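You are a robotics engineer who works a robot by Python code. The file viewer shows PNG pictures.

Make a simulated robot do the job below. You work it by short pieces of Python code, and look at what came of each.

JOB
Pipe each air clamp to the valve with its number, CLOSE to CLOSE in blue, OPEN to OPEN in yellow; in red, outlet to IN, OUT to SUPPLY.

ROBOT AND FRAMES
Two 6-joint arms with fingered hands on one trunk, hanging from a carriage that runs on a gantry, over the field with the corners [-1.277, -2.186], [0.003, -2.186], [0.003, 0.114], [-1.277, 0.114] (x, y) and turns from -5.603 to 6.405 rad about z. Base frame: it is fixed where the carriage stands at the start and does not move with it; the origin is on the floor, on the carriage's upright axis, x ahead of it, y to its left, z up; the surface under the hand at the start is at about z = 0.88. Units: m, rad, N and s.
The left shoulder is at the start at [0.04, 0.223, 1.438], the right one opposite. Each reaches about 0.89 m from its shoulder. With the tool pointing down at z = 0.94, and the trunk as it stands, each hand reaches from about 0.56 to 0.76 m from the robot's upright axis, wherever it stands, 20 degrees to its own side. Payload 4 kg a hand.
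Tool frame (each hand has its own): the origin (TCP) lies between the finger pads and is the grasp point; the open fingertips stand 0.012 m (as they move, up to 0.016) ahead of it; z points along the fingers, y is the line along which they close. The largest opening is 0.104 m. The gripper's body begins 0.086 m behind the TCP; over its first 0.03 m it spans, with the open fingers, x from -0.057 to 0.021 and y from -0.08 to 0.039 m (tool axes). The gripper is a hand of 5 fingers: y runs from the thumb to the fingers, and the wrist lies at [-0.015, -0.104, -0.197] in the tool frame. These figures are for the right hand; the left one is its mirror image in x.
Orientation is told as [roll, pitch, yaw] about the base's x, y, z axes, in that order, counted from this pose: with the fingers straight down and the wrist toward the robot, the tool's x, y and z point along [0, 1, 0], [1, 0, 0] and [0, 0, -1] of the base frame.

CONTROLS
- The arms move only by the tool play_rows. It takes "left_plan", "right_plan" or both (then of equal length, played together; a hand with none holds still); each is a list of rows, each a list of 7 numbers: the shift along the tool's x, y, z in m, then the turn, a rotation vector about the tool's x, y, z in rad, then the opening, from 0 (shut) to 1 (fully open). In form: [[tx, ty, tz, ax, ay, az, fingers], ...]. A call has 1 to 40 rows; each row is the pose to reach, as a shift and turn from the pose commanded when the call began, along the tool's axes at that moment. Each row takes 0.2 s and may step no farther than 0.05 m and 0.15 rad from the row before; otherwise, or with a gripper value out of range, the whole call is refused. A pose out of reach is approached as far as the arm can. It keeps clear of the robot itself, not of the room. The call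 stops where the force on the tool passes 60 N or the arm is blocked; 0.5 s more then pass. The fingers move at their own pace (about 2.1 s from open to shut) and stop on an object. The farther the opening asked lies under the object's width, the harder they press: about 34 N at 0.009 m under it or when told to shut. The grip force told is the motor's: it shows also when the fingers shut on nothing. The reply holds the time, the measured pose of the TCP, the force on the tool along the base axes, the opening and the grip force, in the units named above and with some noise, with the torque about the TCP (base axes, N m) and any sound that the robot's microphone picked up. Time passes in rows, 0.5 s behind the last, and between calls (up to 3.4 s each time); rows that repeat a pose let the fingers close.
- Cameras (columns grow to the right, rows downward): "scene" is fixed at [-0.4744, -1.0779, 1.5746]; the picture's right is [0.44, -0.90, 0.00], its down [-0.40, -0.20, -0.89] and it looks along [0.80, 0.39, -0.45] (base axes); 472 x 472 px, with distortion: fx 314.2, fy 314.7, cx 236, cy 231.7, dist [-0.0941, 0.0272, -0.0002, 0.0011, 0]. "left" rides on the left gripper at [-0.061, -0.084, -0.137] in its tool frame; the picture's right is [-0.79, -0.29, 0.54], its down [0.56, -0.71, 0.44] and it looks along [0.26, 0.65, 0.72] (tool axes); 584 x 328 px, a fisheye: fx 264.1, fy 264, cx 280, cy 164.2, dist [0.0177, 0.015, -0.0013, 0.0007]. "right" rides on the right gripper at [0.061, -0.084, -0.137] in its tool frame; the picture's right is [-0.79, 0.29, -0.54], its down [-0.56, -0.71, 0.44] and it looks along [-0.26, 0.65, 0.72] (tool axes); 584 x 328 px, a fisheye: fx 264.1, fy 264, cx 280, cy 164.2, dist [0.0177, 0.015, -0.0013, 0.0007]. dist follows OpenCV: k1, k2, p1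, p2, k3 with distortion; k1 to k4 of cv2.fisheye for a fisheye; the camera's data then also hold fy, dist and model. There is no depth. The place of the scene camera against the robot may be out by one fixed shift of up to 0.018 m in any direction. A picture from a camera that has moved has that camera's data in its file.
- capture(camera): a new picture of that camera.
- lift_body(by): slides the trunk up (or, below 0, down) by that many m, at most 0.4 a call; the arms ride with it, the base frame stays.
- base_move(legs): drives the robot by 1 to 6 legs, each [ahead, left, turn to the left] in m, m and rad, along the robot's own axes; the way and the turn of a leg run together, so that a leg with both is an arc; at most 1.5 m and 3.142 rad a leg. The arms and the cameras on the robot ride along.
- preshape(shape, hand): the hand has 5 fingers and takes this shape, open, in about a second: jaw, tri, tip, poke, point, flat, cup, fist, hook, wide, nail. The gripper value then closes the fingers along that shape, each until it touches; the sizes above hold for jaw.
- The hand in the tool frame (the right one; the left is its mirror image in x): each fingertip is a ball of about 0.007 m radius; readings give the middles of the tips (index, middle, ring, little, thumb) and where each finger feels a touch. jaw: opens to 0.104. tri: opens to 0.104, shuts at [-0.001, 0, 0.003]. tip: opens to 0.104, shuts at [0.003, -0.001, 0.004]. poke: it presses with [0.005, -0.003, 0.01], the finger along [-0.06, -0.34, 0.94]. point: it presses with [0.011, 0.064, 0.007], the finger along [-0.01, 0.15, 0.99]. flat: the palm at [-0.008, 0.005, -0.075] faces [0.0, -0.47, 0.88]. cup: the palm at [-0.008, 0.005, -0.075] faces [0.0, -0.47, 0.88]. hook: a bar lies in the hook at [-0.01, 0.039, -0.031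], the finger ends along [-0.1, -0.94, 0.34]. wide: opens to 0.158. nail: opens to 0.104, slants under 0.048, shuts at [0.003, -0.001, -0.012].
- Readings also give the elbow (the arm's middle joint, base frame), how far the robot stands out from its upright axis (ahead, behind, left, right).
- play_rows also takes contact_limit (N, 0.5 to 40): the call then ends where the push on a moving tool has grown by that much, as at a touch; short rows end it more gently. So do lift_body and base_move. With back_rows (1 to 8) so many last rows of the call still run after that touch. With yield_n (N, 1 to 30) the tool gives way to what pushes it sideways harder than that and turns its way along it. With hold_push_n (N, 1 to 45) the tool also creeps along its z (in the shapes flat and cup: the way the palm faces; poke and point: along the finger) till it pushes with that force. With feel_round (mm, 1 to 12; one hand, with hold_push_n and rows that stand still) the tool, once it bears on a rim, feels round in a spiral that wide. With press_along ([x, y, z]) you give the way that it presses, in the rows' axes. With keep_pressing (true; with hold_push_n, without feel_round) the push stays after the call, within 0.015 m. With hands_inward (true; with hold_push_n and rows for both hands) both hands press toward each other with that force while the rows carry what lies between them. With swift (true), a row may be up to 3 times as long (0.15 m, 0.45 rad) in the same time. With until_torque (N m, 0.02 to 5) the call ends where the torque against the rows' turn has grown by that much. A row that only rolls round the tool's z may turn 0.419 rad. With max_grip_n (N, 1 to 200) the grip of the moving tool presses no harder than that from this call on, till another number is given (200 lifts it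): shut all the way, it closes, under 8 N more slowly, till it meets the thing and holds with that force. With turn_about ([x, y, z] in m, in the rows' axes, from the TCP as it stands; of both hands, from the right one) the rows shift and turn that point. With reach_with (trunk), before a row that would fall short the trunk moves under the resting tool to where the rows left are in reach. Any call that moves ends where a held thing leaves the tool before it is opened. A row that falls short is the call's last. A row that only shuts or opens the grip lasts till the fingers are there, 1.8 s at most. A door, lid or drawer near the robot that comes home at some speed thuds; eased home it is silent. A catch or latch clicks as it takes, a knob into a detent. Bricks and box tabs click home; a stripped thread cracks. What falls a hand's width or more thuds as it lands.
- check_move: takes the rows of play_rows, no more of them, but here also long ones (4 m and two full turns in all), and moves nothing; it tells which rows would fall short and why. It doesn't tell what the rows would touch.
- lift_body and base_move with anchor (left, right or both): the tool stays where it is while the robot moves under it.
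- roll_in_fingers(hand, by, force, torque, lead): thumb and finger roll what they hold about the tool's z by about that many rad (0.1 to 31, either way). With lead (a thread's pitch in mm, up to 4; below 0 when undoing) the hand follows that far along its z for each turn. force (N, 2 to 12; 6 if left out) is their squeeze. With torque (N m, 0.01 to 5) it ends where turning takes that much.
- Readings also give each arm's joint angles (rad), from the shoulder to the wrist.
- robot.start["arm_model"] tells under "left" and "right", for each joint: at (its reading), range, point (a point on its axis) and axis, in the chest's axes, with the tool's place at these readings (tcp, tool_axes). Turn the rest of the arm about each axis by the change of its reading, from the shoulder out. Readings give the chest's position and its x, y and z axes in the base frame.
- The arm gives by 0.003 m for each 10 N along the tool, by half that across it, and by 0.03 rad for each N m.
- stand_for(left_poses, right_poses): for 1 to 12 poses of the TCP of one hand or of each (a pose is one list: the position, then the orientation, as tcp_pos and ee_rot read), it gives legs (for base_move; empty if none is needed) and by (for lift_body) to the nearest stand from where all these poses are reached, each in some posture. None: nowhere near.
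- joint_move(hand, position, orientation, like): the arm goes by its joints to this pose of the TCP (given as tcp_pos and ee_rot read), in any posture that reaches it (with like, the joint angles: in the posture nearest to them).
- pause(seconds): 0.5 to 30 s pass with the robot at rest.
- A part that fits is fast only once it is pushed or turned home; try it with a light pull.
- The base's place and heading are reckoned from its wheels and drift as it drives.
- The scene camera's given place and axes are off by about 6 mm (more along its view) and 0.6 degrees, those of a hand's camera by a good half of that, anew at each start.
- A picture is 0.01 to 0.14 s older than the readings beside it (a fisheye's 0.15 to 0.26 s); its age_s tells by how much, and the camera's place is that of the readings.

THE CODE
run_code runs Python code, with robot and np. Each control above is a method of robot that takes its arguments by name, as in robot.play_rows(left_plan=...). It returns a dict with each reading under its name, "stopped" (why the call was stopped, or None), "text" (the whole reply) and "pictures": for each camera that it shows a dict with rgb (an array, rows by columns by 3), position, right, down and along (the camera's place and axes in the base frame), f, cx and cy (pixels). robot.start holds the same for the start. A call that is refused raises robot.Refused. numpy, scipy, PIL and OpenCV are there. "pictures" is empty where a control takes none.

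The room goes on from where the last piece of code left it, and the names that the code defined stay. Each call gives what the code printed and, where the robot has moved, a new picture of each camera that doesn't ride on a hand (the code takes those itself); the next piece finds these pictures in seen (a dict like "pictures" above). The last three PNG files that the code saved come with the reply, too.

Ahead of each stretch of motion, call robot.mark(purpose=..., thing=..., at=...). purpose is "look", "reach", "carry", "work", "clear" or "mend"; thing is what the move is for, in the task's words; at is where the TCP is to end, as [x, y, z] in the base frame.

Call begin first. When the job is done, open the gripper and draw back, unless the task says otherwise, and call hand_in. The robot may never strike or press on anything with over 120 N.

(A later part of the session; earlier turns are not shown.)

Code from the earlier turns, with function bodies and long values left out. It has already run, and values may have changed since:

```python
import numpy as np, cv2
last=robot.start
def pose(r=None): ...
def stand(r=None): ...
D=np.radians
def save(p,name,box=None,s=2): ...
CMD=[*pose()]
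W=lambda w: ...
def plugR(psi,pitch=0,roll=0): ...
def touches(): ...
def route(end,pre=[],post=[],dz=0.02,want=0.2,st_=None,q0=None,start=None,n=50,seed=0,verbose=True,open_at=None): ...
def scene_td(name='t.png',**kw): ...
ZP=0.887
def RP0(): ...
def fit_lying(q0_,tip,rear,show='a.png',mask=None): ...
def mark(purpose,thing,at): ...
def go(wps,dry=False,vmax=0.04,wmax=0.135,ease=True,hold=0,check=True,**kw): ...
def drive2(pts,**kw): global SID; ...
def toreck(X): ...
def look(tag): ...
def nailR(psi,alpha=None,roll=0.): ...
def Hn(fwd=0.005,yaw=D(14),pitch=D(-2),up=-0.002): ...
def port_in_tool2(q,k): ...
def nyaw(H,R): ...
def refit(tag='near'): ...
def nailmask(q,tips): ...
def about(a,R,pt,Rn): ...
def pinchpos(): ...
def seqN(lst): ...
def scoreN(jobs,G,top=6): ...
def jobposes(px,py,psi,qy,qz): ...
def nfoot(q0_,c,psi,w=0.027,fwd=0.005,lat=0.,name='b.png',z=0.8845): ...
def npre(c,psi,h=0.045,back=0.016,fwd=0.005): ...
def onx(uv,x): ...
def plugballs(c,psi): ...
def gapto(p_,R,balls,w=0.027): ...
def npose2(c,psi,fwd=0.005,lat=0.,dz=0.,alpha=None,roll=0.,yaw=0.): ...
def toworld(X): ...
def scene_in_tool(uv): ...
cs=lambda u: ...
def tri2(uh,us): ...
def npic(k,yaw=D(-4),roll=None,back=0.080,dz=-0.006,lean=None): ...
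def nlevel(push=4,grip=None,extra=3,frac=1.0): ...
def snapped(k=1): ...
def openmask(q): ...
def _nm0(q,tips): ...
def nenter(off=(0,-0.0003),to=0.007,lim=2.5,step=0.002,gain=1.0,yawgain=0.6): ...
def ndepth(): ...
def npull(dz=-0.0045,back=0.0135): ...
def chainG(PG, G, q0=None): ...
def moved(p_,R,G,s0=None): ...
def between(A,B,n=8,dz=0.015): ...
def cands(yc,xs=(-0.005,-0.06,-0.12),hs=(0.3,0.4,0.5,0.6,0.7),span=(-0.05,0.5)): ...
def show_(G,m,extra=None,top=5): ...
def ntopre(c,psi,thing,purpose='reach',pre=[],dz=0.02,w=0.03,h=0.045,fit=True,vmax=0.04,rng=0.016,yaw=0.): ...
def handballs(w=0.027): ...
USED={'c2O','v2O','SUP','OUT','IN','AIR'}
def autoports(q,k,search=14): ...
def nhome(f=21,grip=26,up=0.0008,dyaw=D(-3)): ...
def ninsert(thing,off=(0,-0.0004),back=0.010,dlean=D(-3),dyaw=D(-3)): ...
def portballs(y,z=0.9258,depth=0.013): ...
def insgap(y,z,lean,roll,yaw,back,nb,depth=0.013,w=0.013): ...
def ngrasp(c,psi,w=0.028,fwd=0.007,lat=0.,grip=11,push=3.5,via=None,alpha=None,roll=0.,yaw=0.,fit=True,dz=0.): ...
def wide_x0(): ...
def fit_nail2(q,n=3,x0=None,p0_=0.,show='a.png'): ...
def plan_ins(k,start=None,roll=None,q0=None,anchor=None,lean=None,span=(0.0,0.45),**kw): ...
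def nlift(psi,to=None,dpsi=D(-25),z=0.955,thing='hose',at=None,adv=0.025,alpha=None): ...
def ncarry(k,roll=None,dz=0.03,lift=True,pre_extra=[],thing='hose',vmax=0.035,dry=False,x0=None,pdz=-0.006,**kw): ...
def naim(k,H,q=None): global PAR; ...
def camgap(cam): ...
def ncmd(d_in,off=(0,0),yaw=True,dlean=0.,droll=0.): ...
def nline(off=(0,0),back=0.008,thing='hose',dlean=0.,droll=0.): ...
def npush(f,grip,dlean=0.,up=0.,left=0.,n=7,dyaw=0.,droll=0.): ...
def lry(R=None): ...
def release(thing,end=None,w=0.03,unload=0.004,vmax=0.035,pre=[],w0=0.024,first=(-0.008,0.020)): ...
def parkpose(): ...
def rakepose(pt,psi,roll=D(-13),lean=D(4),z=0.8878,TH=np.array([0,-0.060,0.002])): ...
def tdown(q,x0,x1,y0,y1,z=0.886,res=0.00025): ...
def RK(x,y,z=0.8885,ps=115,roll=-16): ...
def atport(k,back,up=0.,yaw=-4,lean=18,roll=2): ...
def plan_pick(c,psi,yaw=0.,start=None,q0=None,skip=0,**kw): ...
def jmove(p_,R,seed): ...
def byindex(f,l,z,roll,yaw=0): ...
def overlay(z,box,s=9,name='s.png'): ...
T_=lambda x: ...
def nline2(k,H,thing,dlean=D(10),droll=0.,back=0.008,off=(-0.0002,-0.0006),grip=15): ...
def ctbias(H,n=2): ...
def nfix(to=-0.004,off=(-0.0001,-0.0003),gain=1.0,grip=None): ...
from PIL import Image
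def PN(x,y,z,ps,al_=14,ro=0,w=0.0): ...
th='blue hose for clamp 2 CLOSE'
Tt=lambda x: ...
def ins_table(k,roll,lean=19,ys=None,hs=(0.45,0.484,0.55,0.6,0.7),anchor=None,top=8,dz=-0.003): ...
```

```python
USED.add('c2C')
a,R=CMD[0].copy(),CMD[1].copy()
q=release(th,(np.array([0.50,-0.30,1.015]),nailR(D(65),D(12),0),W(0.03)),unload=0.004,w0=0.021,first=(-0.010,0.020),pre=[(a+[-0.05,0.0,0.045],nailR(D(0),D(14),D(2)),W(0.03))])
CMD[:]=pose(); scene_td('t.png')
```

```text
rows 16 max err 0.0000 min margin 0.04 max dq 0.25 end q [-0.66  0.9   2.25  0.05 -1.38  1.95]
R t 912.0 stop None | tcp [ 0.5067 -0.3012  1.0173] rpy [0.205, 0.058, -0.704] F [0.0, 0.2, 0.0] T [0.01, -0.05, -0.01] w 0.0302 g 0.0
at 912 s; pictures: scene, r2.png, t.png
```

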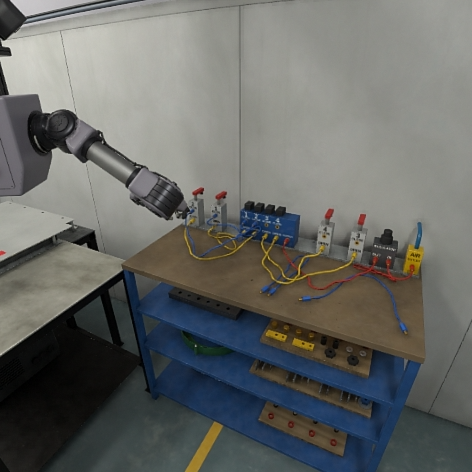

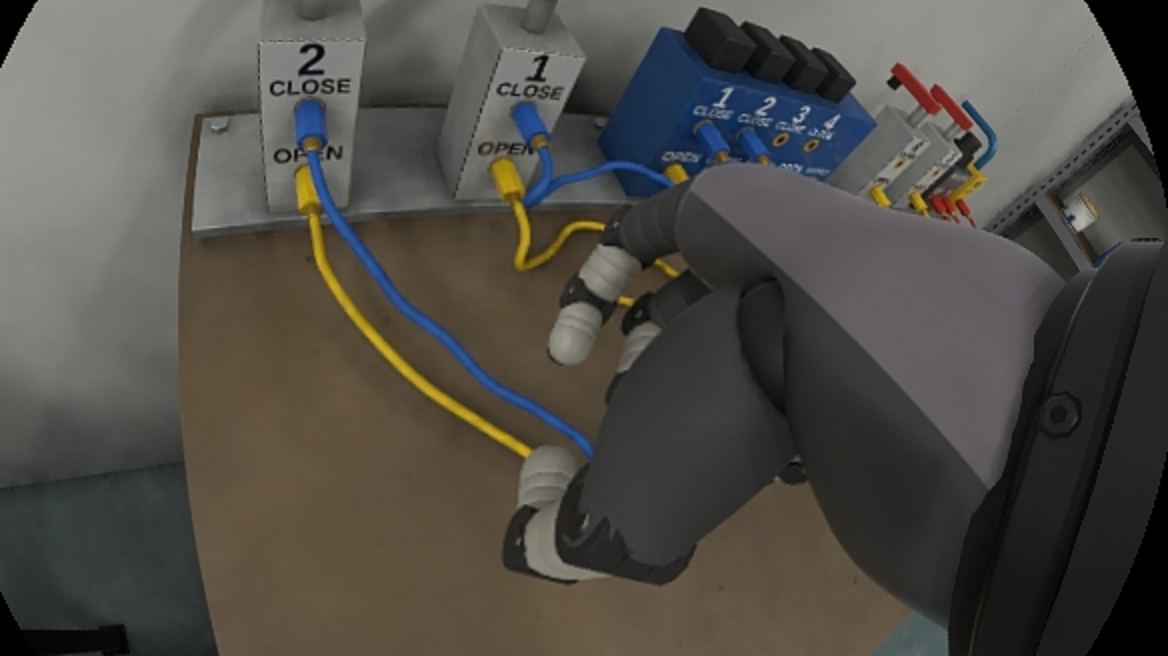

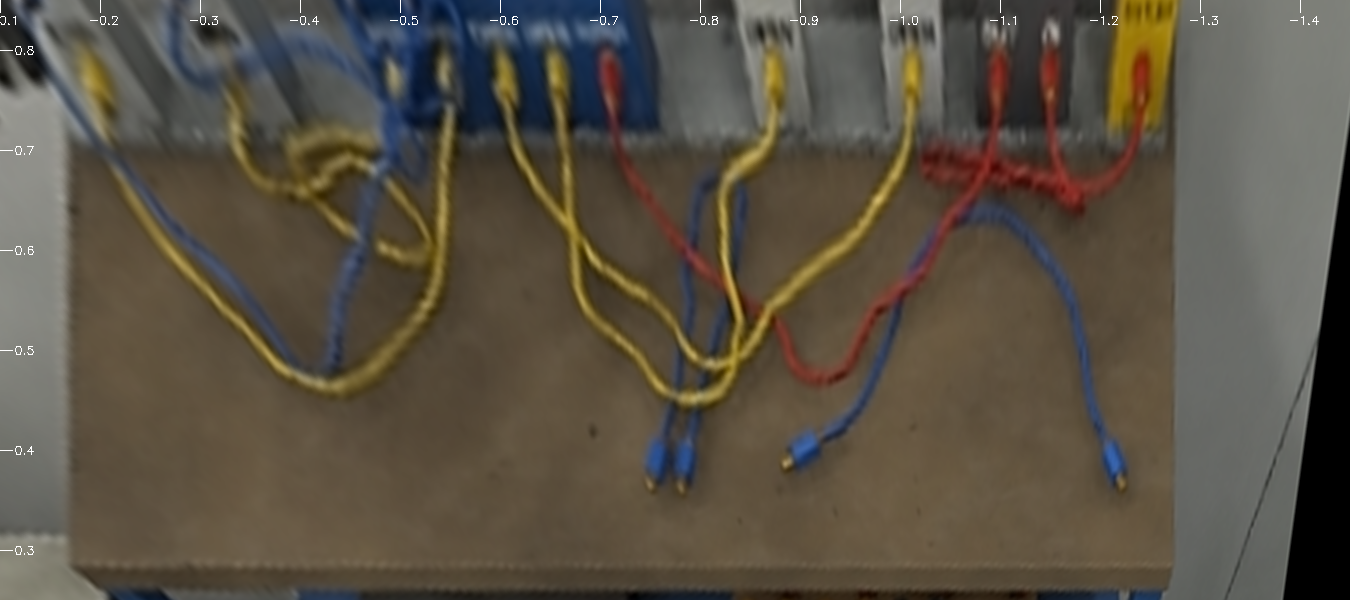

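```python
th='blue hose for valve 3 CLOSE'; k='v3C'
G=np.array([(x,y,h,1.438) for x in (-0.008,-0.06,-0.12,-0.18) for y in np.arange(-0.80,-0.30,0.04) for h in (0.2,0.35,0.52,0.7,0.85)])
Tt=lambda x:(np.tile(x[0],(len(G),1)),np.tile(x[1],(len(G),1,1)))
A=moved(*CMD,G); r0=RK(0.388,-0.772,z=0.93,ps=165,roll=-13); r1=RK(0.388,-0.772,ps=165,roll=-15); r2_=RK(0.385,-0.72,ps=165,roll=-15)
c=toreck([0.385,-0.705,ZP]); gg=npose2(c,D(165),0.008,alpha=D(15)); gg2=npose2(c,D(178),0.008,alpha=D(15)); up=PN(0.36,-0.60,0.945,118)
m,Q=chainG([A]+between(A,r0[:2])+[Tt(r1),Tt(r2_),Tt(gg2),Tt(gg)]+between(Tt(gg),up[:2],n=3),G,None)
s=stand(); d=np.hypot(G[:,0]-s[0],G[:,1]-s[1])+0.4*np.abs(G[:,2]-s[2])
for i in np.argsort(-(np.minimum(m[2:].min(0),0.3)-0.2*d-2*np.maximum(0,A[0][:,0]-0.56)))[:8]: print(G[i][:3],np.round(m[:,i],2),np.round(A[0][i],3))
```

```text
[-0.18 -0.56  0.35] [0.06 0.18 0.29 0.4  0.52 0.6  0.57 0.56 0.58 0.5  0.55 0.42 0.49 0.64 0.54 0.36] [ 0.283 -0.896  1.017]
[-0.12 -0.48  0.2 ] [0.06 0.17 0.27 0.37 0.49 0.56 0.54 0.57 0.61 0.53 0.6  0.47 0.54 0.68 0.57 0.37] [ 0.288 -0.882  1.017]
[-0.18 -0.64  0.52] [0.06 0.16 0.26 0.35 0.46 0.54 0.57 0.52 0.52 0.46 0.52 0.52 0.58 0.69 0.54 0.34] [ 0.334 -0.893  1.017]
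[-0.18 -0.52  0.35] [0.06 0.15 0.25 0.35 0.47 0.57 0.5  0.51 0.53 0.46 0.51 0.41 0.48 0.64 0.66 0.48] [ 0.283 -0.856  1.017]
[-0.18 -0.6   0.35] [0.06 0.21 0.33 0.44 0.51 0.58 0.62 0.61 0.62 0.53 0.58 0.42 0.49 0.58 0.43 0.25] [ 0.283 -0.936  1.017]
[-0.12 -0.56  0.35] [0.06 0.16 0.24 0.33 0.43 0.49 0.54 0.52 0.56 0.52 0.57 0.56 0.63 0.68 0.5  0.28] [ 0.343 -0.896  1.017]
[-0.12 -0.52  0.2 ] [0.06 0.2  0.31 0.41 0.47 0.54 0.59 0.61 0.66 0.58 0.63 0.47 0.55 0.59 0.44 0.24] [ 0.288 -0.922  1.017]
[-0.12 -0.44  0.2 ] [0.06 0.14 0.22 0.32 0.44 0.53 0.48 0.53 0.55 0.48 0.55 0.45 0.51 0.68 0.7  0.52] [ 0.288 -0.842  1.017]
at 912 s; pictures: none, as the robot has not moved
```

```python
for i in np.argsort(-(np.minimum(m[3:].min(0),0.3)+0.5*np.minimum(m[1],0.12)-0.2*d-1.5*np.maximum(0,-0.79-A[0][:,1])))[:8]: print(G[i][:3],np.round(m[:,i],2),np.round(A[0][i],3))
```

```text
[-0.12 -0.4   0.2 ] [0.06 0.11 0.17 0.26 0.37 0.44 0.42 0.49 0.48 0.41 0.5  0.38 0.47 0.66 0.69 0.61] [ 0.288 -0.802  1.017]
[-0.18 -0.48  0.35] [0.06 0.12 0.19 0.28 0.39 0.47 0.43 0.46 0.48 0.41 0.47 0.35 0.45 0.63 0.72 0.61] [ 0.283 -0.816  1.017]
[-0.12 -0.44  0.2 ] [0.06 0.14 0.22 0.32 0.44 0.53 0.48 0.53 0.55 0.48 0.55 0.45 0.51 0.68 0.7  0.52] [ 0.288 -0.842  1.017]
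[-0.18 -0.52  0.35] [0.06 0.15 0.25 0.35 0.47 0.57 0.5  0.51 0.53 0.46 0.51 0.41 0.48 0.64 0.66 0.48] [ 0.283 -0.856  1.017]
[-0.18 -0.44  0.35] [0.06 0.08 0.12 0.2  0.3  0.37 0.35 0.42 0.43 0.34 0.43 0.27 0.38 0.61 0.68 0.69] [ 0.283 -0.776  1.017]
[-0.18 -0.6   0.52] [0.06 0.13 0.2  0.28 0.37 0.49 0.49 0.43 0.46 0.42 0.48 0.53 0.58 0.7  0.66 0.46] [ 0.334 -0.853  1.017]
[-0.12 -0.36  0.2 ] [0.06 0.07 0.11 0.18 0.28 0.35 0.36 0.46 0.41 0.31 0.44 0.27 0.37 0.61 0.66 0.62] [ 0.288 -0.762  1.017]
[-0.12 -0.52  0.35] [0.06 0.12 0.19 0.26 0.36 0.47 0.47 0.44 0.51 0.48 0.53 0.58 0.62 0.7  0.62 0.42] [ 0.343 -0.856  1.017]
at 912 s; pictures: none, as the robot has not moved
```

```python
mark('reach',th,toreck([0.388,-0.757,ZP])); drive2([(-0.14,-0.47,0.35)])
r0=RK(0.392,-0.775,z=0.925,ps=165,roll=-13)
wps=route(r0,dz=0.01); go(wps,hold=2,wmax=0.14); touches()
q=look('pre'); save(q,'r2.png'); Image.fromarray(tdown(q,0.32,0.50,-0.66,-0.86,res=0.00025)).save('td.png')
```

```text
R t 914.9 stop None | tcp [ 0.322  -0.8048  1.0175] rpy [0.205, 0.056, -0.884] F [-0.8, 1.2, 0.7] T [0.03, -0.01, -0.02] w 0.0302 g 0.1
stand [-0.1421 -0.465   0.341   1.4368]
route [0.02 0.03 0.11 0.01 0.02 0.03] q min 0.08 len 0.16 rows 18 clear 0.226
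rows 18 max err 0.0000 min margin 0.28 max dq 0.30 end q [-0.02  0.8   1.49  1.55 -1.01 -0.96]
R t 919.6 stop None | tcp [ 0.4239 -0.7222  0.9403] rpy [0.128, -0.2, 1.022] F [0.0, 0.4, 0.7] T [-0.03, 0.04, 0.02] w 0.0994 g 0.1
    right_mean force : [-0.2, -0.2, 0.02]
tips tool [ 0.0119  0.0577  0.0035  0.0005 -0.0582  0.0022] world [ 0.4432 -0.6672  0.9498  0.3937 -0.7701  0.9267]
at 920 s; pictures: scene, r2.png, td.png
```

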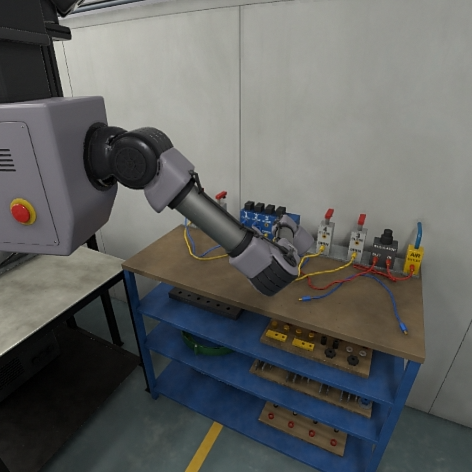

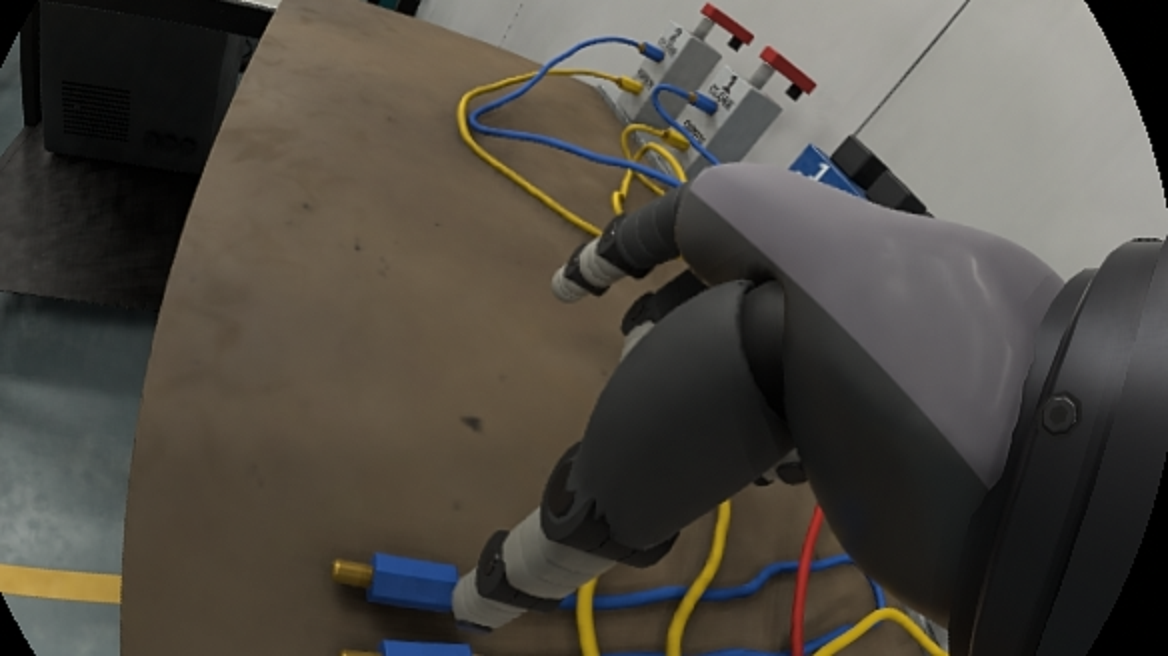

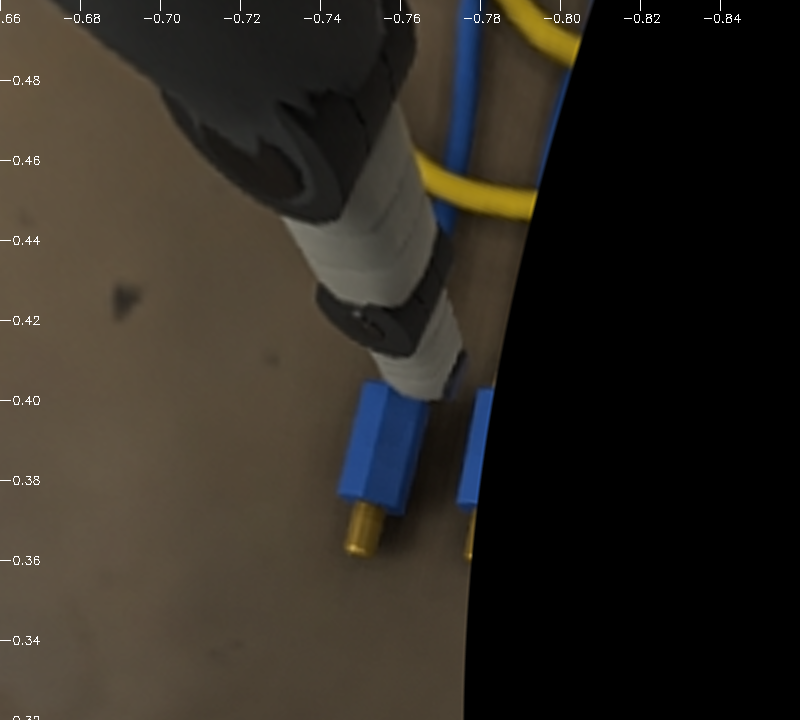

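```python
print(toreck([0.388,-0.7715,ZP]))
def RK0(x,y,z=0.8885,ps=165,roll=-15):
    p_,R=rakepose(toreck([x,y,ZP]),D(ps),roll=D(roll),z=z); return (p_,R,1.0)
mark('work',th,RK0(0.392,-0.731)[0])
go([RK0(0.389,-0.772,z=0.903),RK0(0.389,-0.772),RK0(0.390,-0.758),RK0(0.392,-0.731,ps=162)],vmax=0.014,wmax=0.1,ease=False); touches()
c=toreck([0.392,-0.714,ZP]); psi=D(152); pg,Rg=npre(c,psi,0.04)
mark('reach',th,c); go([RK0(0.393,-0.735,z=0.91,ps=160),(pg,Rg,W(0.03))],vmax=0.02,wmax=0.12,hold=3)
q=look('pre'); save(q,'r2.png'); Image.fromarray(tdown(q,0.32,0.50,-0.64,-0.84,res=0.00025)).save('td.png')
```

```text
[ 0.3891 -0.7716  0.887 ]
rows 6 max err 0.0000 min margin 0.56 max dq 0.07 end q [ 0.01  0.65  1.45  1.44 -0.97 -0.96]
R t 921.2 stop None | tcp [ 0.426  -0.6831  0.9045] rpy [0.144, -0.235, 0.972] F [0.3, -0.2, -0.4] T [0.0, 0.03, 0.02] w 0.0994 g 0.0
tips tool [ 0.0119  0.0577  0.0035 -0.0001 -0.0602  0.0014] world [ 0.4477 -0.6295  0.9162  0.3931 -0.7311  0.8891]
rows 10 max err 0.0000 min margin 0.61 max dq 0.09 end q [-0.01  0.67  1.57  1.11 -1.1  -0.52]
R t 924.0 stop None | tcp [ 0.4149 -0.722   0.9175] rpy [0.168, 0.045, 0.807] F [0.2, 0.6, -0.3] T [0.01, 0.01, -0.03] w 0.0299 g 0.0
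    right_mean force : [0.06, -0.2, -0.08]
at 924 s; pictures: scene, r2.png, td.png
```

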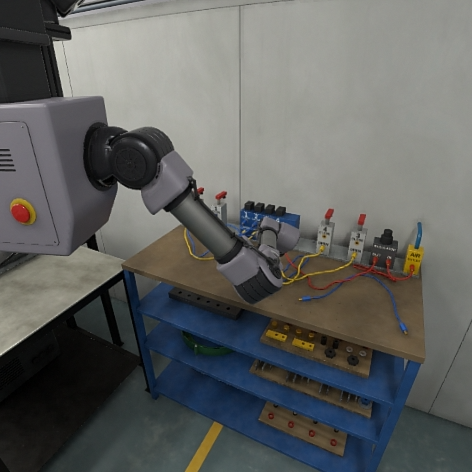

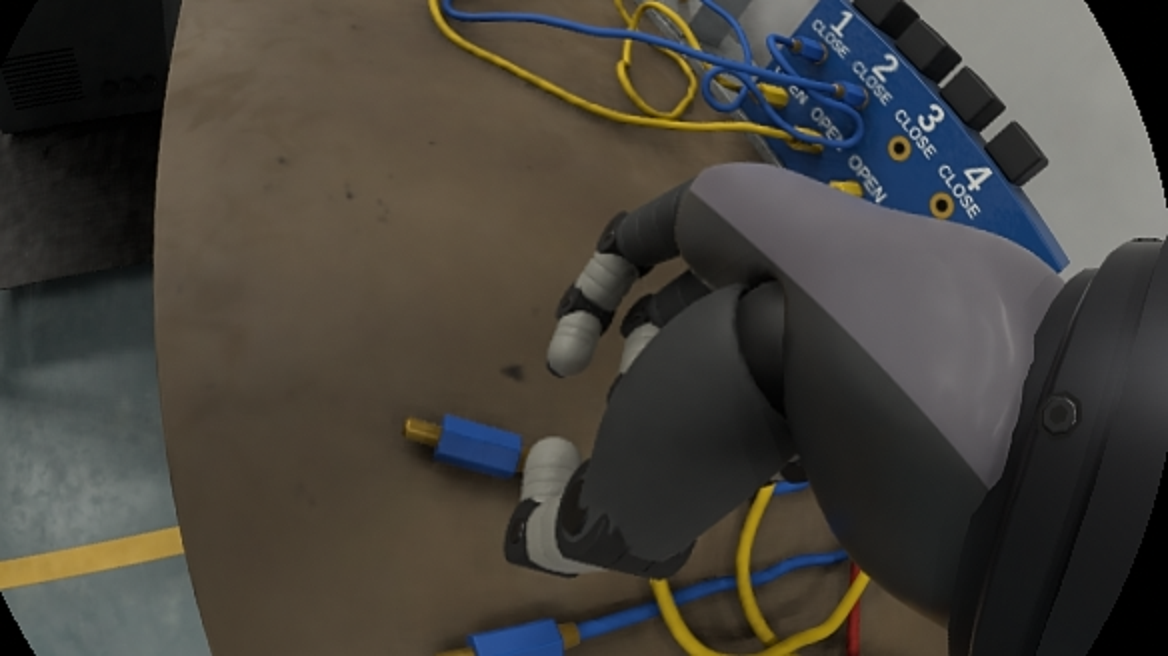

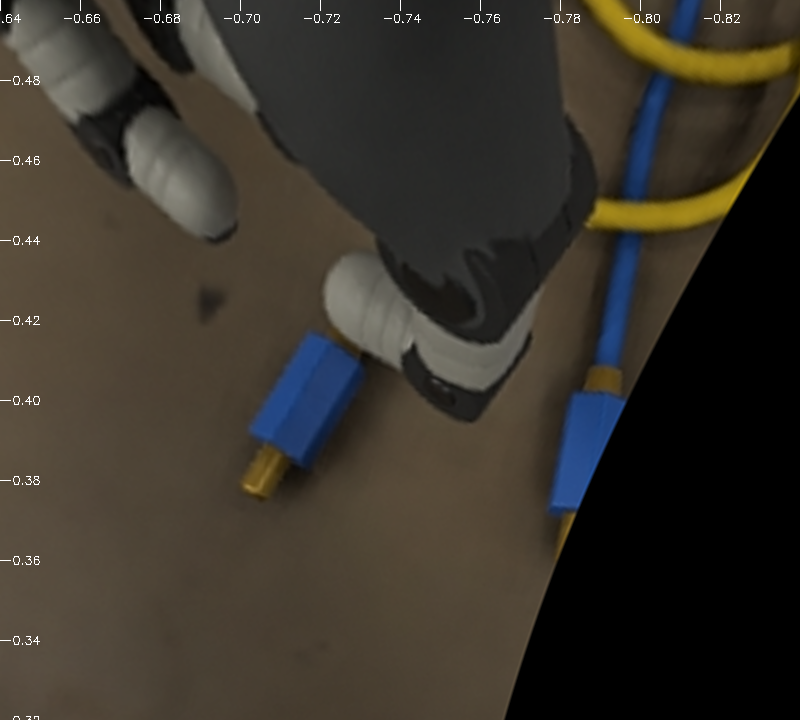

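```python
c,psi=fit_lying(q,np.array([405,427])/2,np.array([535,461])/2)
q,_=ngrasp(c,psi,0.028,0.008,0,alpha=D(15),roll=D(-1),push=4.5,fit=False); H=fit_nail2(q,p0_=-D(15))
```

```text
lying [ 0.3999 -0.7171] dz -0.0 psi,pitch,roll [148.5   0.   30. ] rms 3.3
rows 4 max err 0.0000 min margin 0.57 max dq 0.06 end q [ 0.04  0.61  1.39  1.15 -1.08 -0.58]
R t 925.2 stop None | tcp [ 0.4098 -0.7189  0.8756] rpy [0.255, 0.047, 0.751] F [0.1, 1.1, -0.9] T [0.01, 0.01, -0.03] w 0.0296 g 0.1
tips tool [ 0.0076  0.0201 -0.0118  0.0008 -0.0219 -0.013 ] world [ 0.4219 -0.7016  0.888   0.396  -0.7352  0.8894]
R t 927.4 stop None | tcp [ 0.4111 -0.7192  0.874 ] rpy [0.254, 0.047, 0.751] F [-1.8, 0.1, 6.2] T [-0.05, -0.04, -0.02] w 0.0126 g 10.8
    right_mean force : [-0.58, 0.11, 3.45]
tips tool [ 0.0073  0.01   -0.0129  0.0008 -0.0163 -0.0142] world [ 0.4163 -0.7091  0.8878  0.4016 -0.7319  0.8887]
  touch 0 [0.0051, 0.0072, -0.0132] rel [-0.0022 -0.0028 -0.0003] world [ 0.4157 -0.7127  0.8877]
  touch 4 [-0.0002, -0.0117, -0.011] rel [-0.001   0.0046  0.0032] world [ 0.4049 -0.729   0.8851]
in pinch fwd,lat,up [ 7.6 -0.3  0.2] yaw,pitch,roll [ 18.7 -15.8  25.3] rms 4.0 tip [ 35.9 -13.6  -4.3]
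at 927 s; pictures: scene, r2.png, a.png
```

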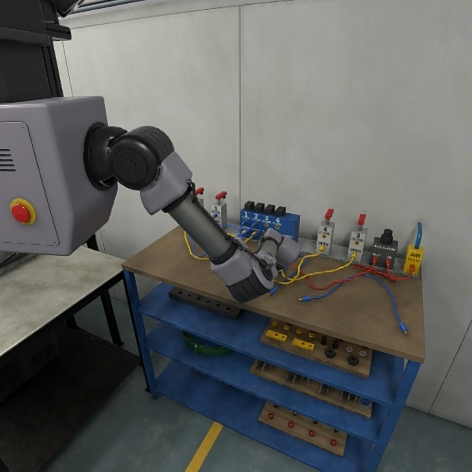

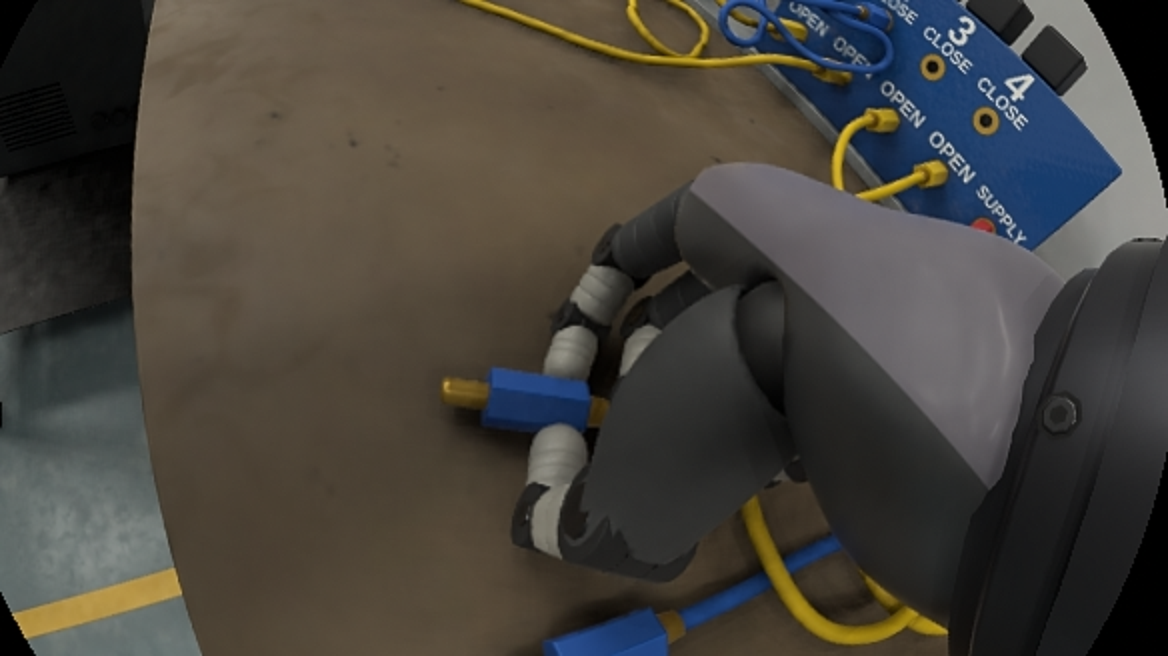

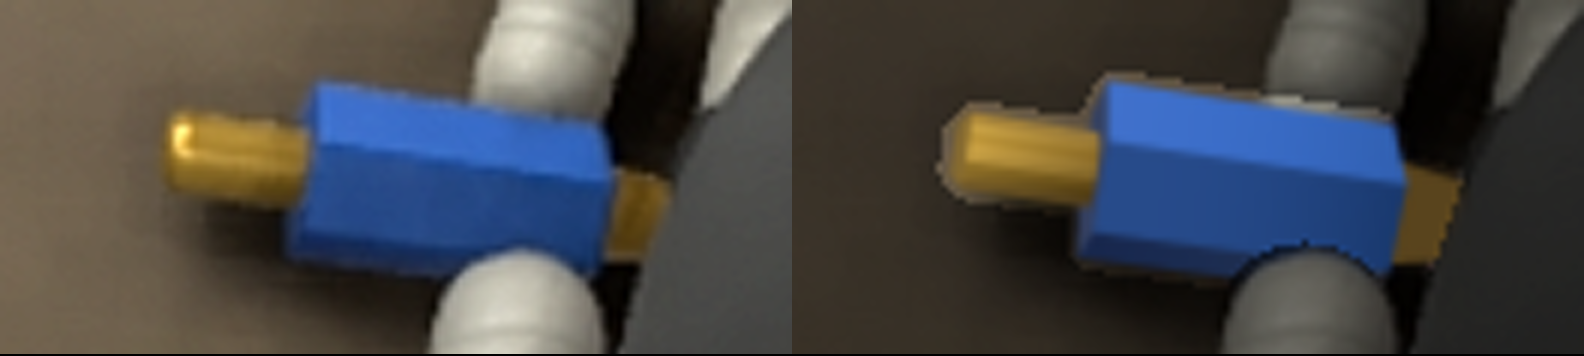

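```python
a,R=CMD[0].copy(),CMD[1].copy(); d=plugR(psi)[:,0]
wps=[(a+d*0.004+[0,0,0.012],R,0.0),PN(0.365,-0.68,0.908,138),PN(0.34,-0.60,0.918,125),PN(0.33,-0.50,0.928,115)]
mark('carry',th,npic(k)[0]); go(wps,vmax=0.028,wmax=0.14); touches()
q=look('lift'); save(q,'r2.png'); H=fit_nail2(q,x0=H['x']); scene_td('t.png')
```

```text
rows 11 max err 0.0000 min margin 0.23 max dq 0.20 end q [-0.12 -0.17  1.86 -0.05 -1.13  0.19]
R t 930.1 stop None | tcp [ 0.3339 -0.4996  0.9145] rpy [0.234, 0.076, 0.168] F [-0.5, -0.4, -0.3] T [0.01, -0.02, -0.02] w 0.0103 g 4.6
tips tool [ 0.007   0.0103 -0.0118 -0.0009 -0.0164 -0.0132] world [ 0.3443 -0.4937  0.9268  0.3194 -0.5061  0.9283]
  touch 0 [0.0048, 0.0056, -0.0126] rel [-0.0022 -0.0047 -0.0008] world [ 0.3401 -0.4968  0.9274]
  touch 4 [0.0014, -0.0115, -0.0118] rel [0.0023 0.0049 0.0014] world [ 0.3237 -0.5027  0.9271]
in pinch fwd,lat,up [ 8.2 -0.5 -1.1] yaw,pitch,roll [ 20.3 -10.2  17.7] rms 5.0 tip [ 35.7 -14.6  -5.1]
at 930 s; pictures: scene, r2.png, a.png, t.png
```

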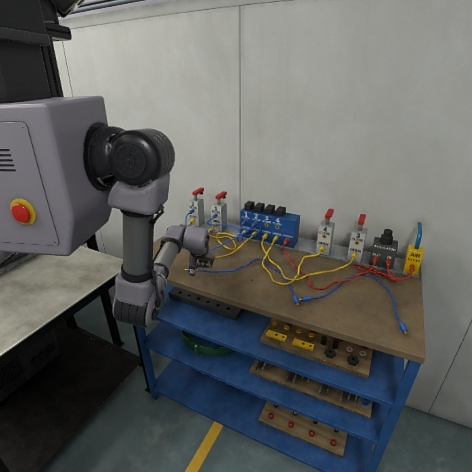

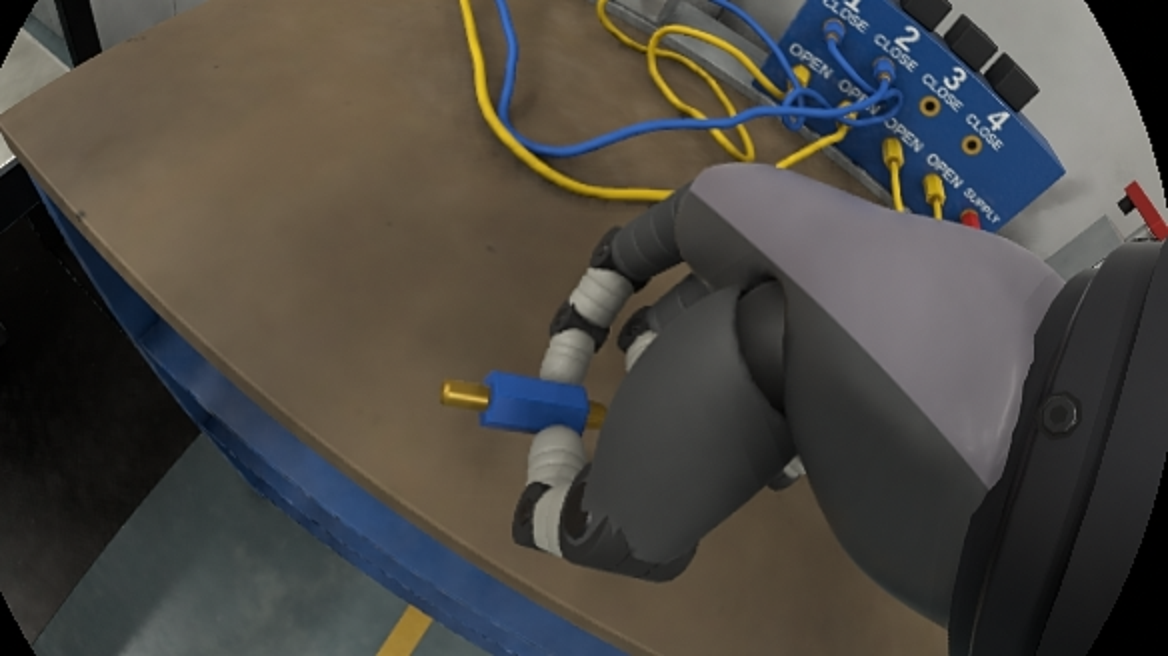

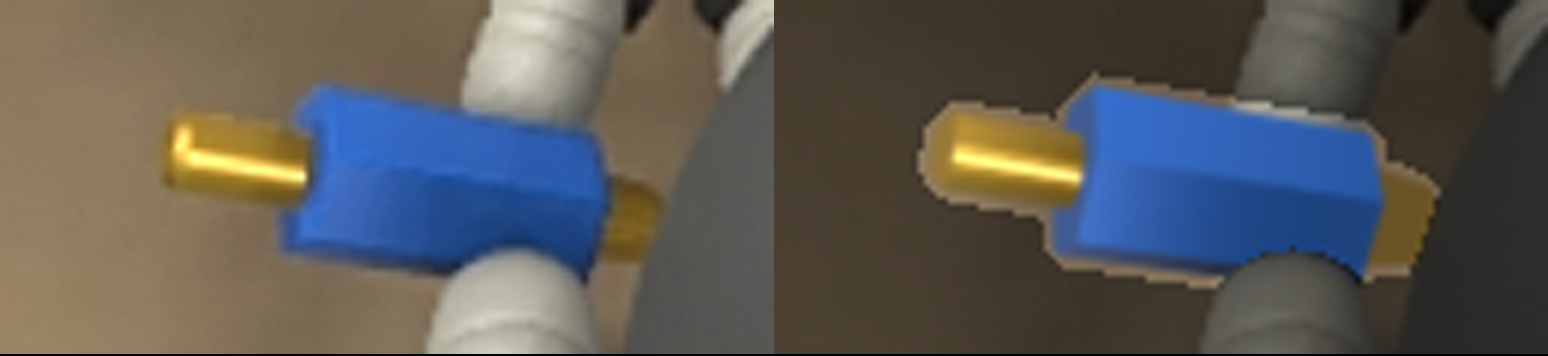

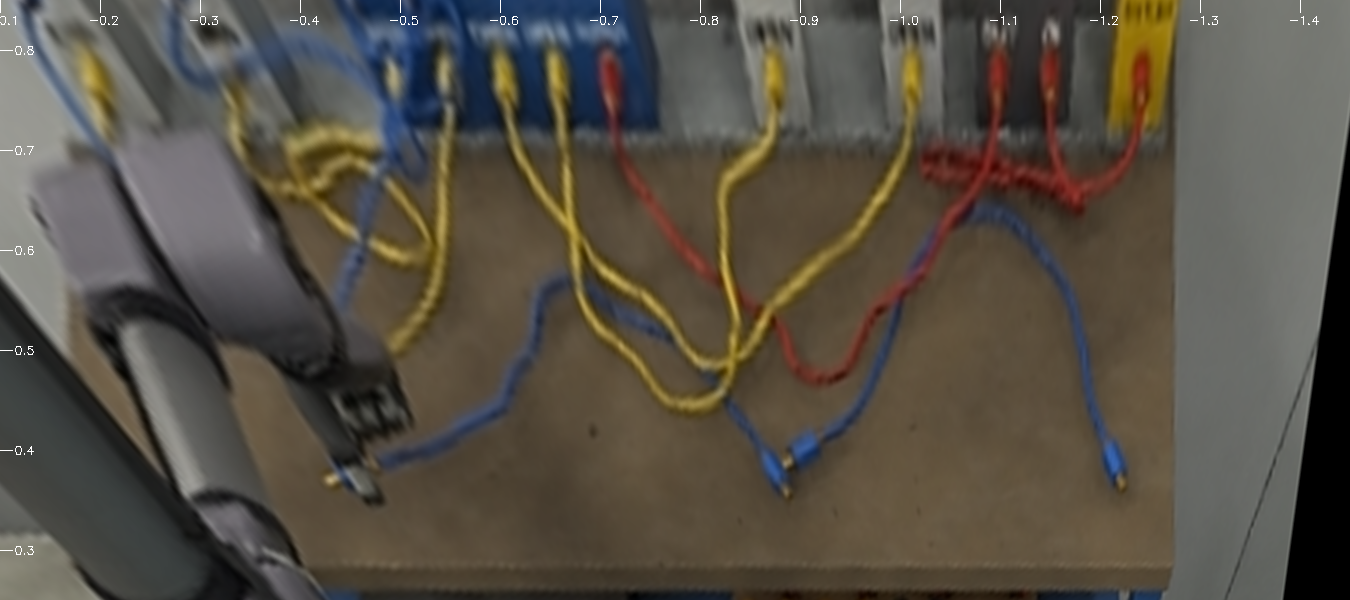

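```python
s0=stand(); sv=[x.copy() for x in CMD]
for tgt in [(0.40,-0.60,1.0,85),(0.38,-0.64,1.0,85)]:
    w=PN(*tgt,al_=15); o=go([w],dry=True,vmax=0.03,wmax=0.14)
    G=np.array([(-0.008,y,h,1.438) for y in np.arange(-0.60,-0.25,0.03) for h in (0.341,0.42,0.5,0.58,0.66)]); Tt=lambda x:(np.tile(x[0],(len(G),1)),np.tile(x[1],(len(G),1,1)))
    A=moved(w[0],w[1],G); pic=npic(k,roll=D(11),lean=D(17),dz=0); f1=npic(k,yaw=D(-4),roll=D(11),back=0.03,dz=0,lean=D(14)); f2=npic(k,yaw=D(-19),roll=D(11),back=0.008,dz=0,lean=D(11))
    m,Q=chainG([A]+between(A,pic)+[Tt(f1),Tt(f2)],G,None); an=np.linalg.norm(A[0][:,:2]-[0.56,-0.66],axis=1)
    sc=np.minimum(m[-3:].min(0),0.3)+0.5*np.minimum(m[:-3].min(0),0.25)-0.5*an-3*np.maximum(0,A[0][:,0]-0.57)
    for i in np.argsort(-sc)[:5]: print(G[i][:3],np.round(m[:,i],2),'hand',np.round(A[0][i],3),'anc %.2f'%an[i])
```

```text
rows 7 max err 0.0000 min margin 0.24 max dq 0.12 end q [-0.02  0.07  1.94 -0.15 -1.34  0.81]
every row is in reach
right fingertips at the last pose, as now bent (base frame): [[0.416, -0.602, 0.998], [0.398, -0.624, 1.039], [0.389, -0.641, 1.042], [0.382, -0.656, 1.043], [0.389, -0.599, 0.999]]
[-0.008 -0.3    0.5  ] [0.47 0.56 0.54 0.46 0.39 0.34 0.31 0.29 0.28 0.33 0.27] hand [ 0.554 -0.348  0.988] anc 0.31
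[-0.008 -0.3    0.58 ] [0.47 0.57 0.53 0.46 0.39 0.35 0.32 0.32 0.33 0.33 0.29] hand [ 0.556 -0.303  0.988] anc 0.36
[-0.008 -0.39   0.42 ] [0.47 0.5  0.53 0.46 0.39 0.33 0.28 0.24 0.22 0.3  0.19] hand [ 0.549 -0.483  0.988] anc 0.18
[-0.008 -0.42   0.42 ] [0.47 0.49 0.51 0.46 0.39 0.33 0.27 0.23 0.21 0.3  0.18] hand [ 0.549 -0.513  0.988] anc 0.15
[-0.008 -0.33   0.5  ] [0.47 0.54 0.53 0.45 0.38 0.32 0.28 0.25 0.24 0.3  0.28] hand [ 0.554 -0.378  0.988] anc 0.28
rows 8 max err 0.0000 min margin 0.25 max dq 0.11 end q [-0.14  0.21  2.03 -0.04 -1.32  0.88]
every row is in reach
right fingertips at the last pose, as now bent (base frame): [[0.396, -0.642, 0.998], [0.378, -0.665, 1.04], [0.369, -0.681, 1.042], [0.362, -0.696, 1.043], [0.37, -0.639, 1.0]]
[-0.008 -0.3    0.5  ] [0.49 0.52 0.55 0.48 0.41 0.36 0.32 0.29 0.28 0.33 0.27] hand [ 0.541 -0.391  0.988] anc 0.27
[-0.008 -0.3    0.58 ] [0.49 0.5  0.53 0.48 0.42 0.38 0.35 0.33 0.33 0.33 0.29] hand [ 0.546 -0.347  0.988] anc 0.31
[-0.008 -0.39   0.42 ] [0.49 0.54 0.54 0.46 0.39 0.32 0.27 0.24 0.22 0.3  0.19] hand [ 0.532 -0.525  0.988] anc 0.14
[-0.008 -0.33   0.5  ] [0.49 0.52 0.55 0.47 0.4  0.33 0.29 0.26 0.24 0.3  0.28] hand [ 0.541 -0.421  0.988] anc 0.24
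[-0.008 -0.42   0.42 ] [0.49 0.54 0.53 0.46 0.38 0.32 0.27 0.23 0.21 0.3  0.18] hand [ 0.532 -0.555  0.988] anc 0.11
at 930 s; pictures: scene
```

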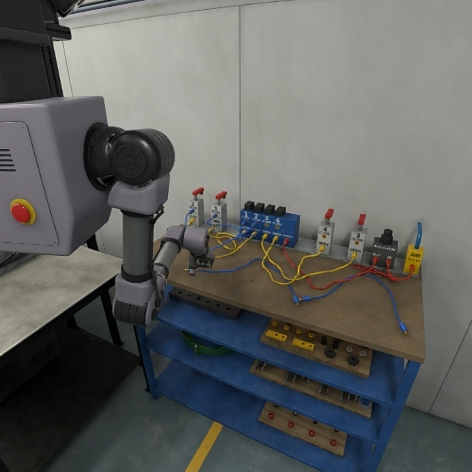

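```python
go([PN(0.345,-0.525,0.975,105,15),PN(0.37,-0.58,1.015,88,15)],vmax=0.03,wmax=0.14)
drive2([(-0.008,-0.41,0.45)]); touches(); assert last['right_width']>0.004
q,H=ncarry(k,roll=D(11),lift=False,dz=0.02,thing=th,x0=H['x'],lean=D(17),vmax=0.032,pdz=0.0)
scene_td('t.png')
```

```text
rows 6 max err 0.0000 min margin 0.23 max dq 0.12 end q [-0.07 -0.02  2.05 -0.19 -1.39  0.71]
R t 931.8 stop None | tcp [ 0.3753 -0.5815  1.0004] rpy [0.251, 0.072, -0.305] F [-0.6, -0.2, 0.9] T [0.02, -0.01, 0.01] w 0.0103 g 4.8
R t 933.4 stop None | tcp [ 0.5178 -0.4693  1.0006] rpy [0.25, 0.073, -0.198] F [0.0, 0.6, 0.0] T [0.01, 0.0, 0.01] w 0.0103 g 5.1
stand [-0.0067 -0.41    0.448   1.4373]
tips tool [ 0.007   0.0103 -0.0118 -0.0009 -0.0164 -0.0132] world [ 0.5296 -0.4677  1.013   0.5018 -0.4703  1.0143]
  touch 0 [0.0051, 0.0051, -0.0131] rel [-0.0019 -0.0052 -0.0013] world [ 0.5241 -0.4688  1.0141]
  touch 4 [0.0021, -0.0117, -0.0109] rel [0.003  0.0047 0.0023] world [ 0.507  -0.4678  1.0125]
route [-0.02  0.03 -0.07 -0.02  0.03 -0.12] q min 0.19 len 0.21 rows 15 clear 0.052
rows 14 max err 0.0000 min margin 0.19 max dq 0.14 end q [ 0.31  0.28  1.39 -0.16 -1.82  2.34]
R t 936.7 stop None | tcp [ 0.634  -0.6331  0.9625] rpy [0.234, 0.264, -1.916] F [-0.8, 1.2, -0.2] T [0.0, -0.02, 0.01] w 0.0104 g 5.0
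    right_mean force : [0.05, 0.08, -0.59]
tips tool [ 0.007   0.0103 -0.0118  0.0004 -0.0157 -0.0131] world [ 0.6333 -0.6471  0.9725  0.6355 -0.6211  0.979 ]
  touch 0 [0.0054, 0.0054, -0.0129] rel [-0.0016 -0.0049 -0.0011] world [ 0.6331 -0.6422  0.9744]
  touch 4 [0.0028, -0.0107, -0.0122] rel [0.0024 0.005  0.0009] world [ 0.6363 -0.6264  0.9774]
in pinch fwd,lat,up [ 7.4 -0.5 -2.1] yaw,pitch,roll [16.4  3.3 13.7] rms 4.8 tip [ 37.1 -11.9 -12.4]
   world dir [ 0.9318 -0.1235  0.3413]
at 937 s; pictures: scene, r2.png, a.png, t.png
```

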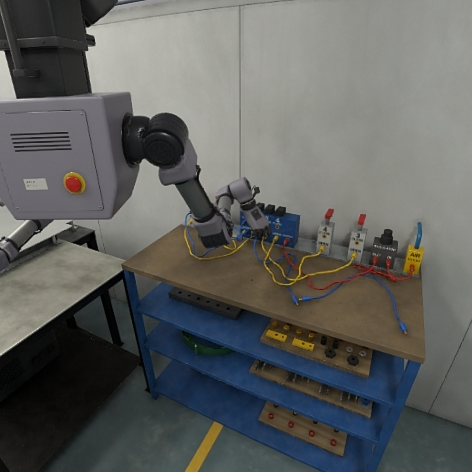

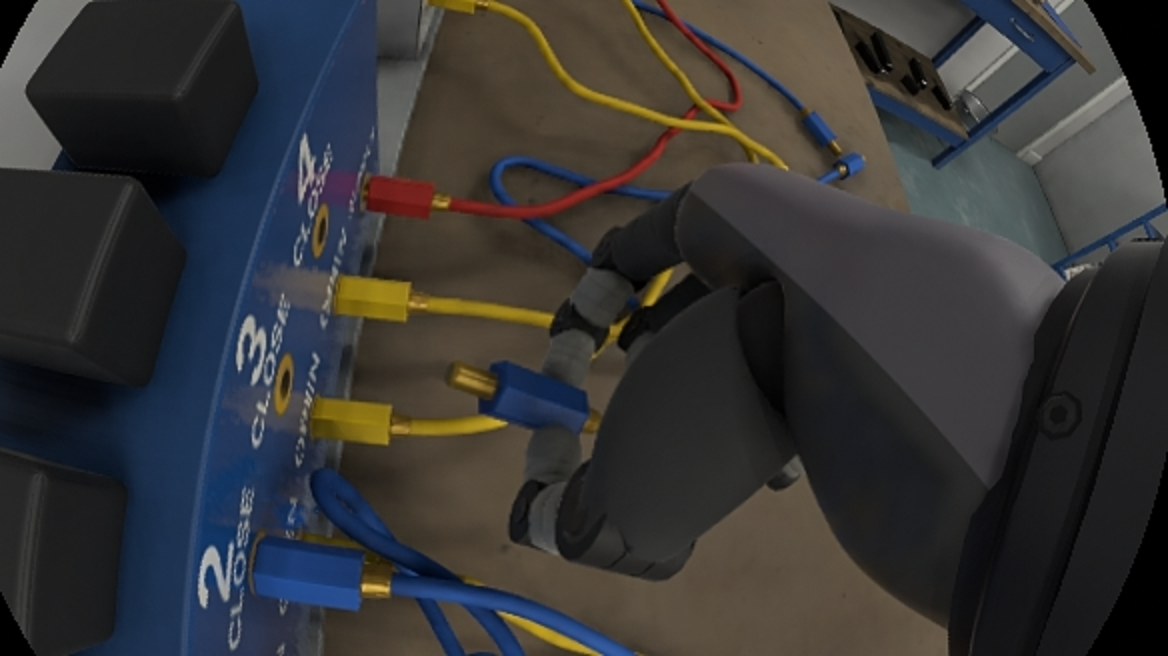

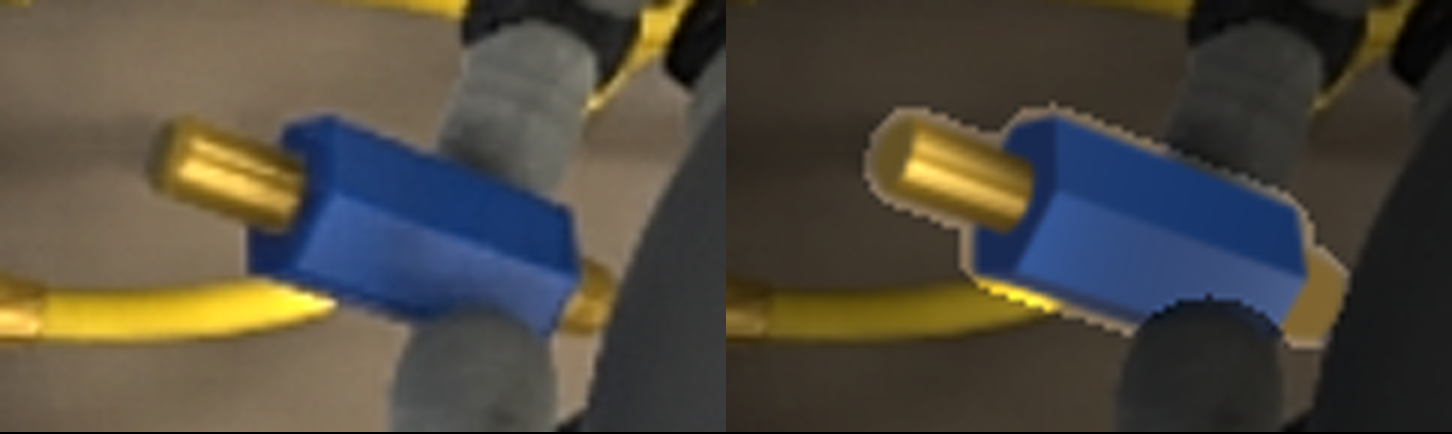

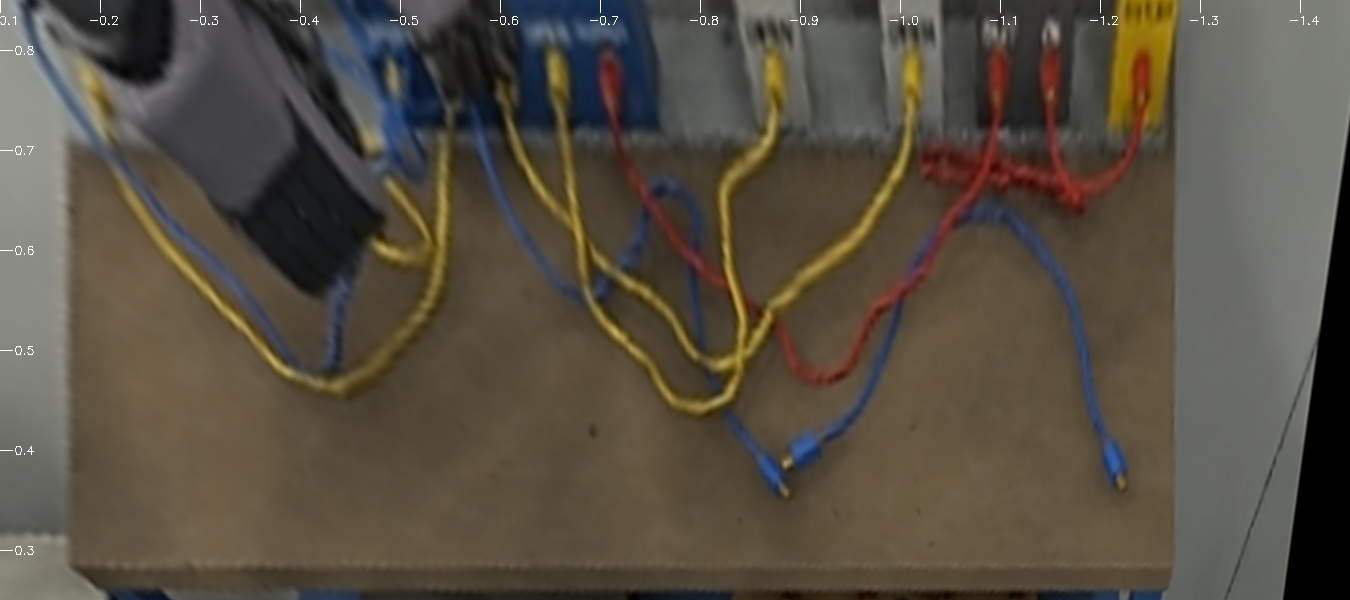

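```python
q=look(k); H=fit_nail2(q,x0=H['x']); q,H=naim(k,H,q)
nb=[portballs(-0.581,0.9755),portballs(-0.631),portballs(-0.681)]
for roll in (11,14,17):
  for depth,yaw,lean,dz_ in ((-0.011,2,12,-0.009),(0.003,2,12,-0.009),(0.013,-12,11,0)):
    o=insgap(-0.631,0.9755+dz_,lean,roll,yaw,0.0141+0.0074,nb,depth=depth); print(roll,depth,np.round(np.array(o[0])*1000,1),'face %.1f'%(o[1]*1000),'cam %.3f'%camgap(o[2]))
```

```text
in pinch fwd,lat,up [ 7.5 -0.5 -2. ] yaw,pitch,roll [16.4  3.3 13.6] rms 4.7 tip [ 37.2 -12.  -12.4]
   v3C [142.  191.6] shift [0. 0.] score 12.5
   v4C [160.2 115. ] shift [0.1 0.2] score 12.6
   tip - port (in, left, up) mm [-46.5  -7.2  10.6]
   world yaw,pitch [-7.3 20.1] e [-0.  -0.   0.2 -0.1 -0.   0. ] stand [-1.5 -0.7  1.1]
11 -0.011 [ 7.8 32.5 27.4] face 34.4 cam 0.067
11 0.003 [ 3.1 28.1 22.7] face 20.4 cam 0.065
11 0.013 [ 7.5 35.5 31.4] face 2.8 cam 0.073
14 -0.011 [ 9.  31.6 25.7] face 34.4 cam 0.069
14 0.003 [ 4.2 27.2 21. ] face 20.4 cam 0.067
14 0.013 [ 9.  34.5 29.7] face 3.0 cam 0.074
17 -0.011 [10.3 30.7 24.1] face 34.4 cam 0.069
17 0.003 [ 5.5 26.2 19.4] face 20.4 cam 0.067
17 0.013 [10.6 33.5 28. ] face 3.2 cam 0.075
at 937 s; pictures: a.png, b.png
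```

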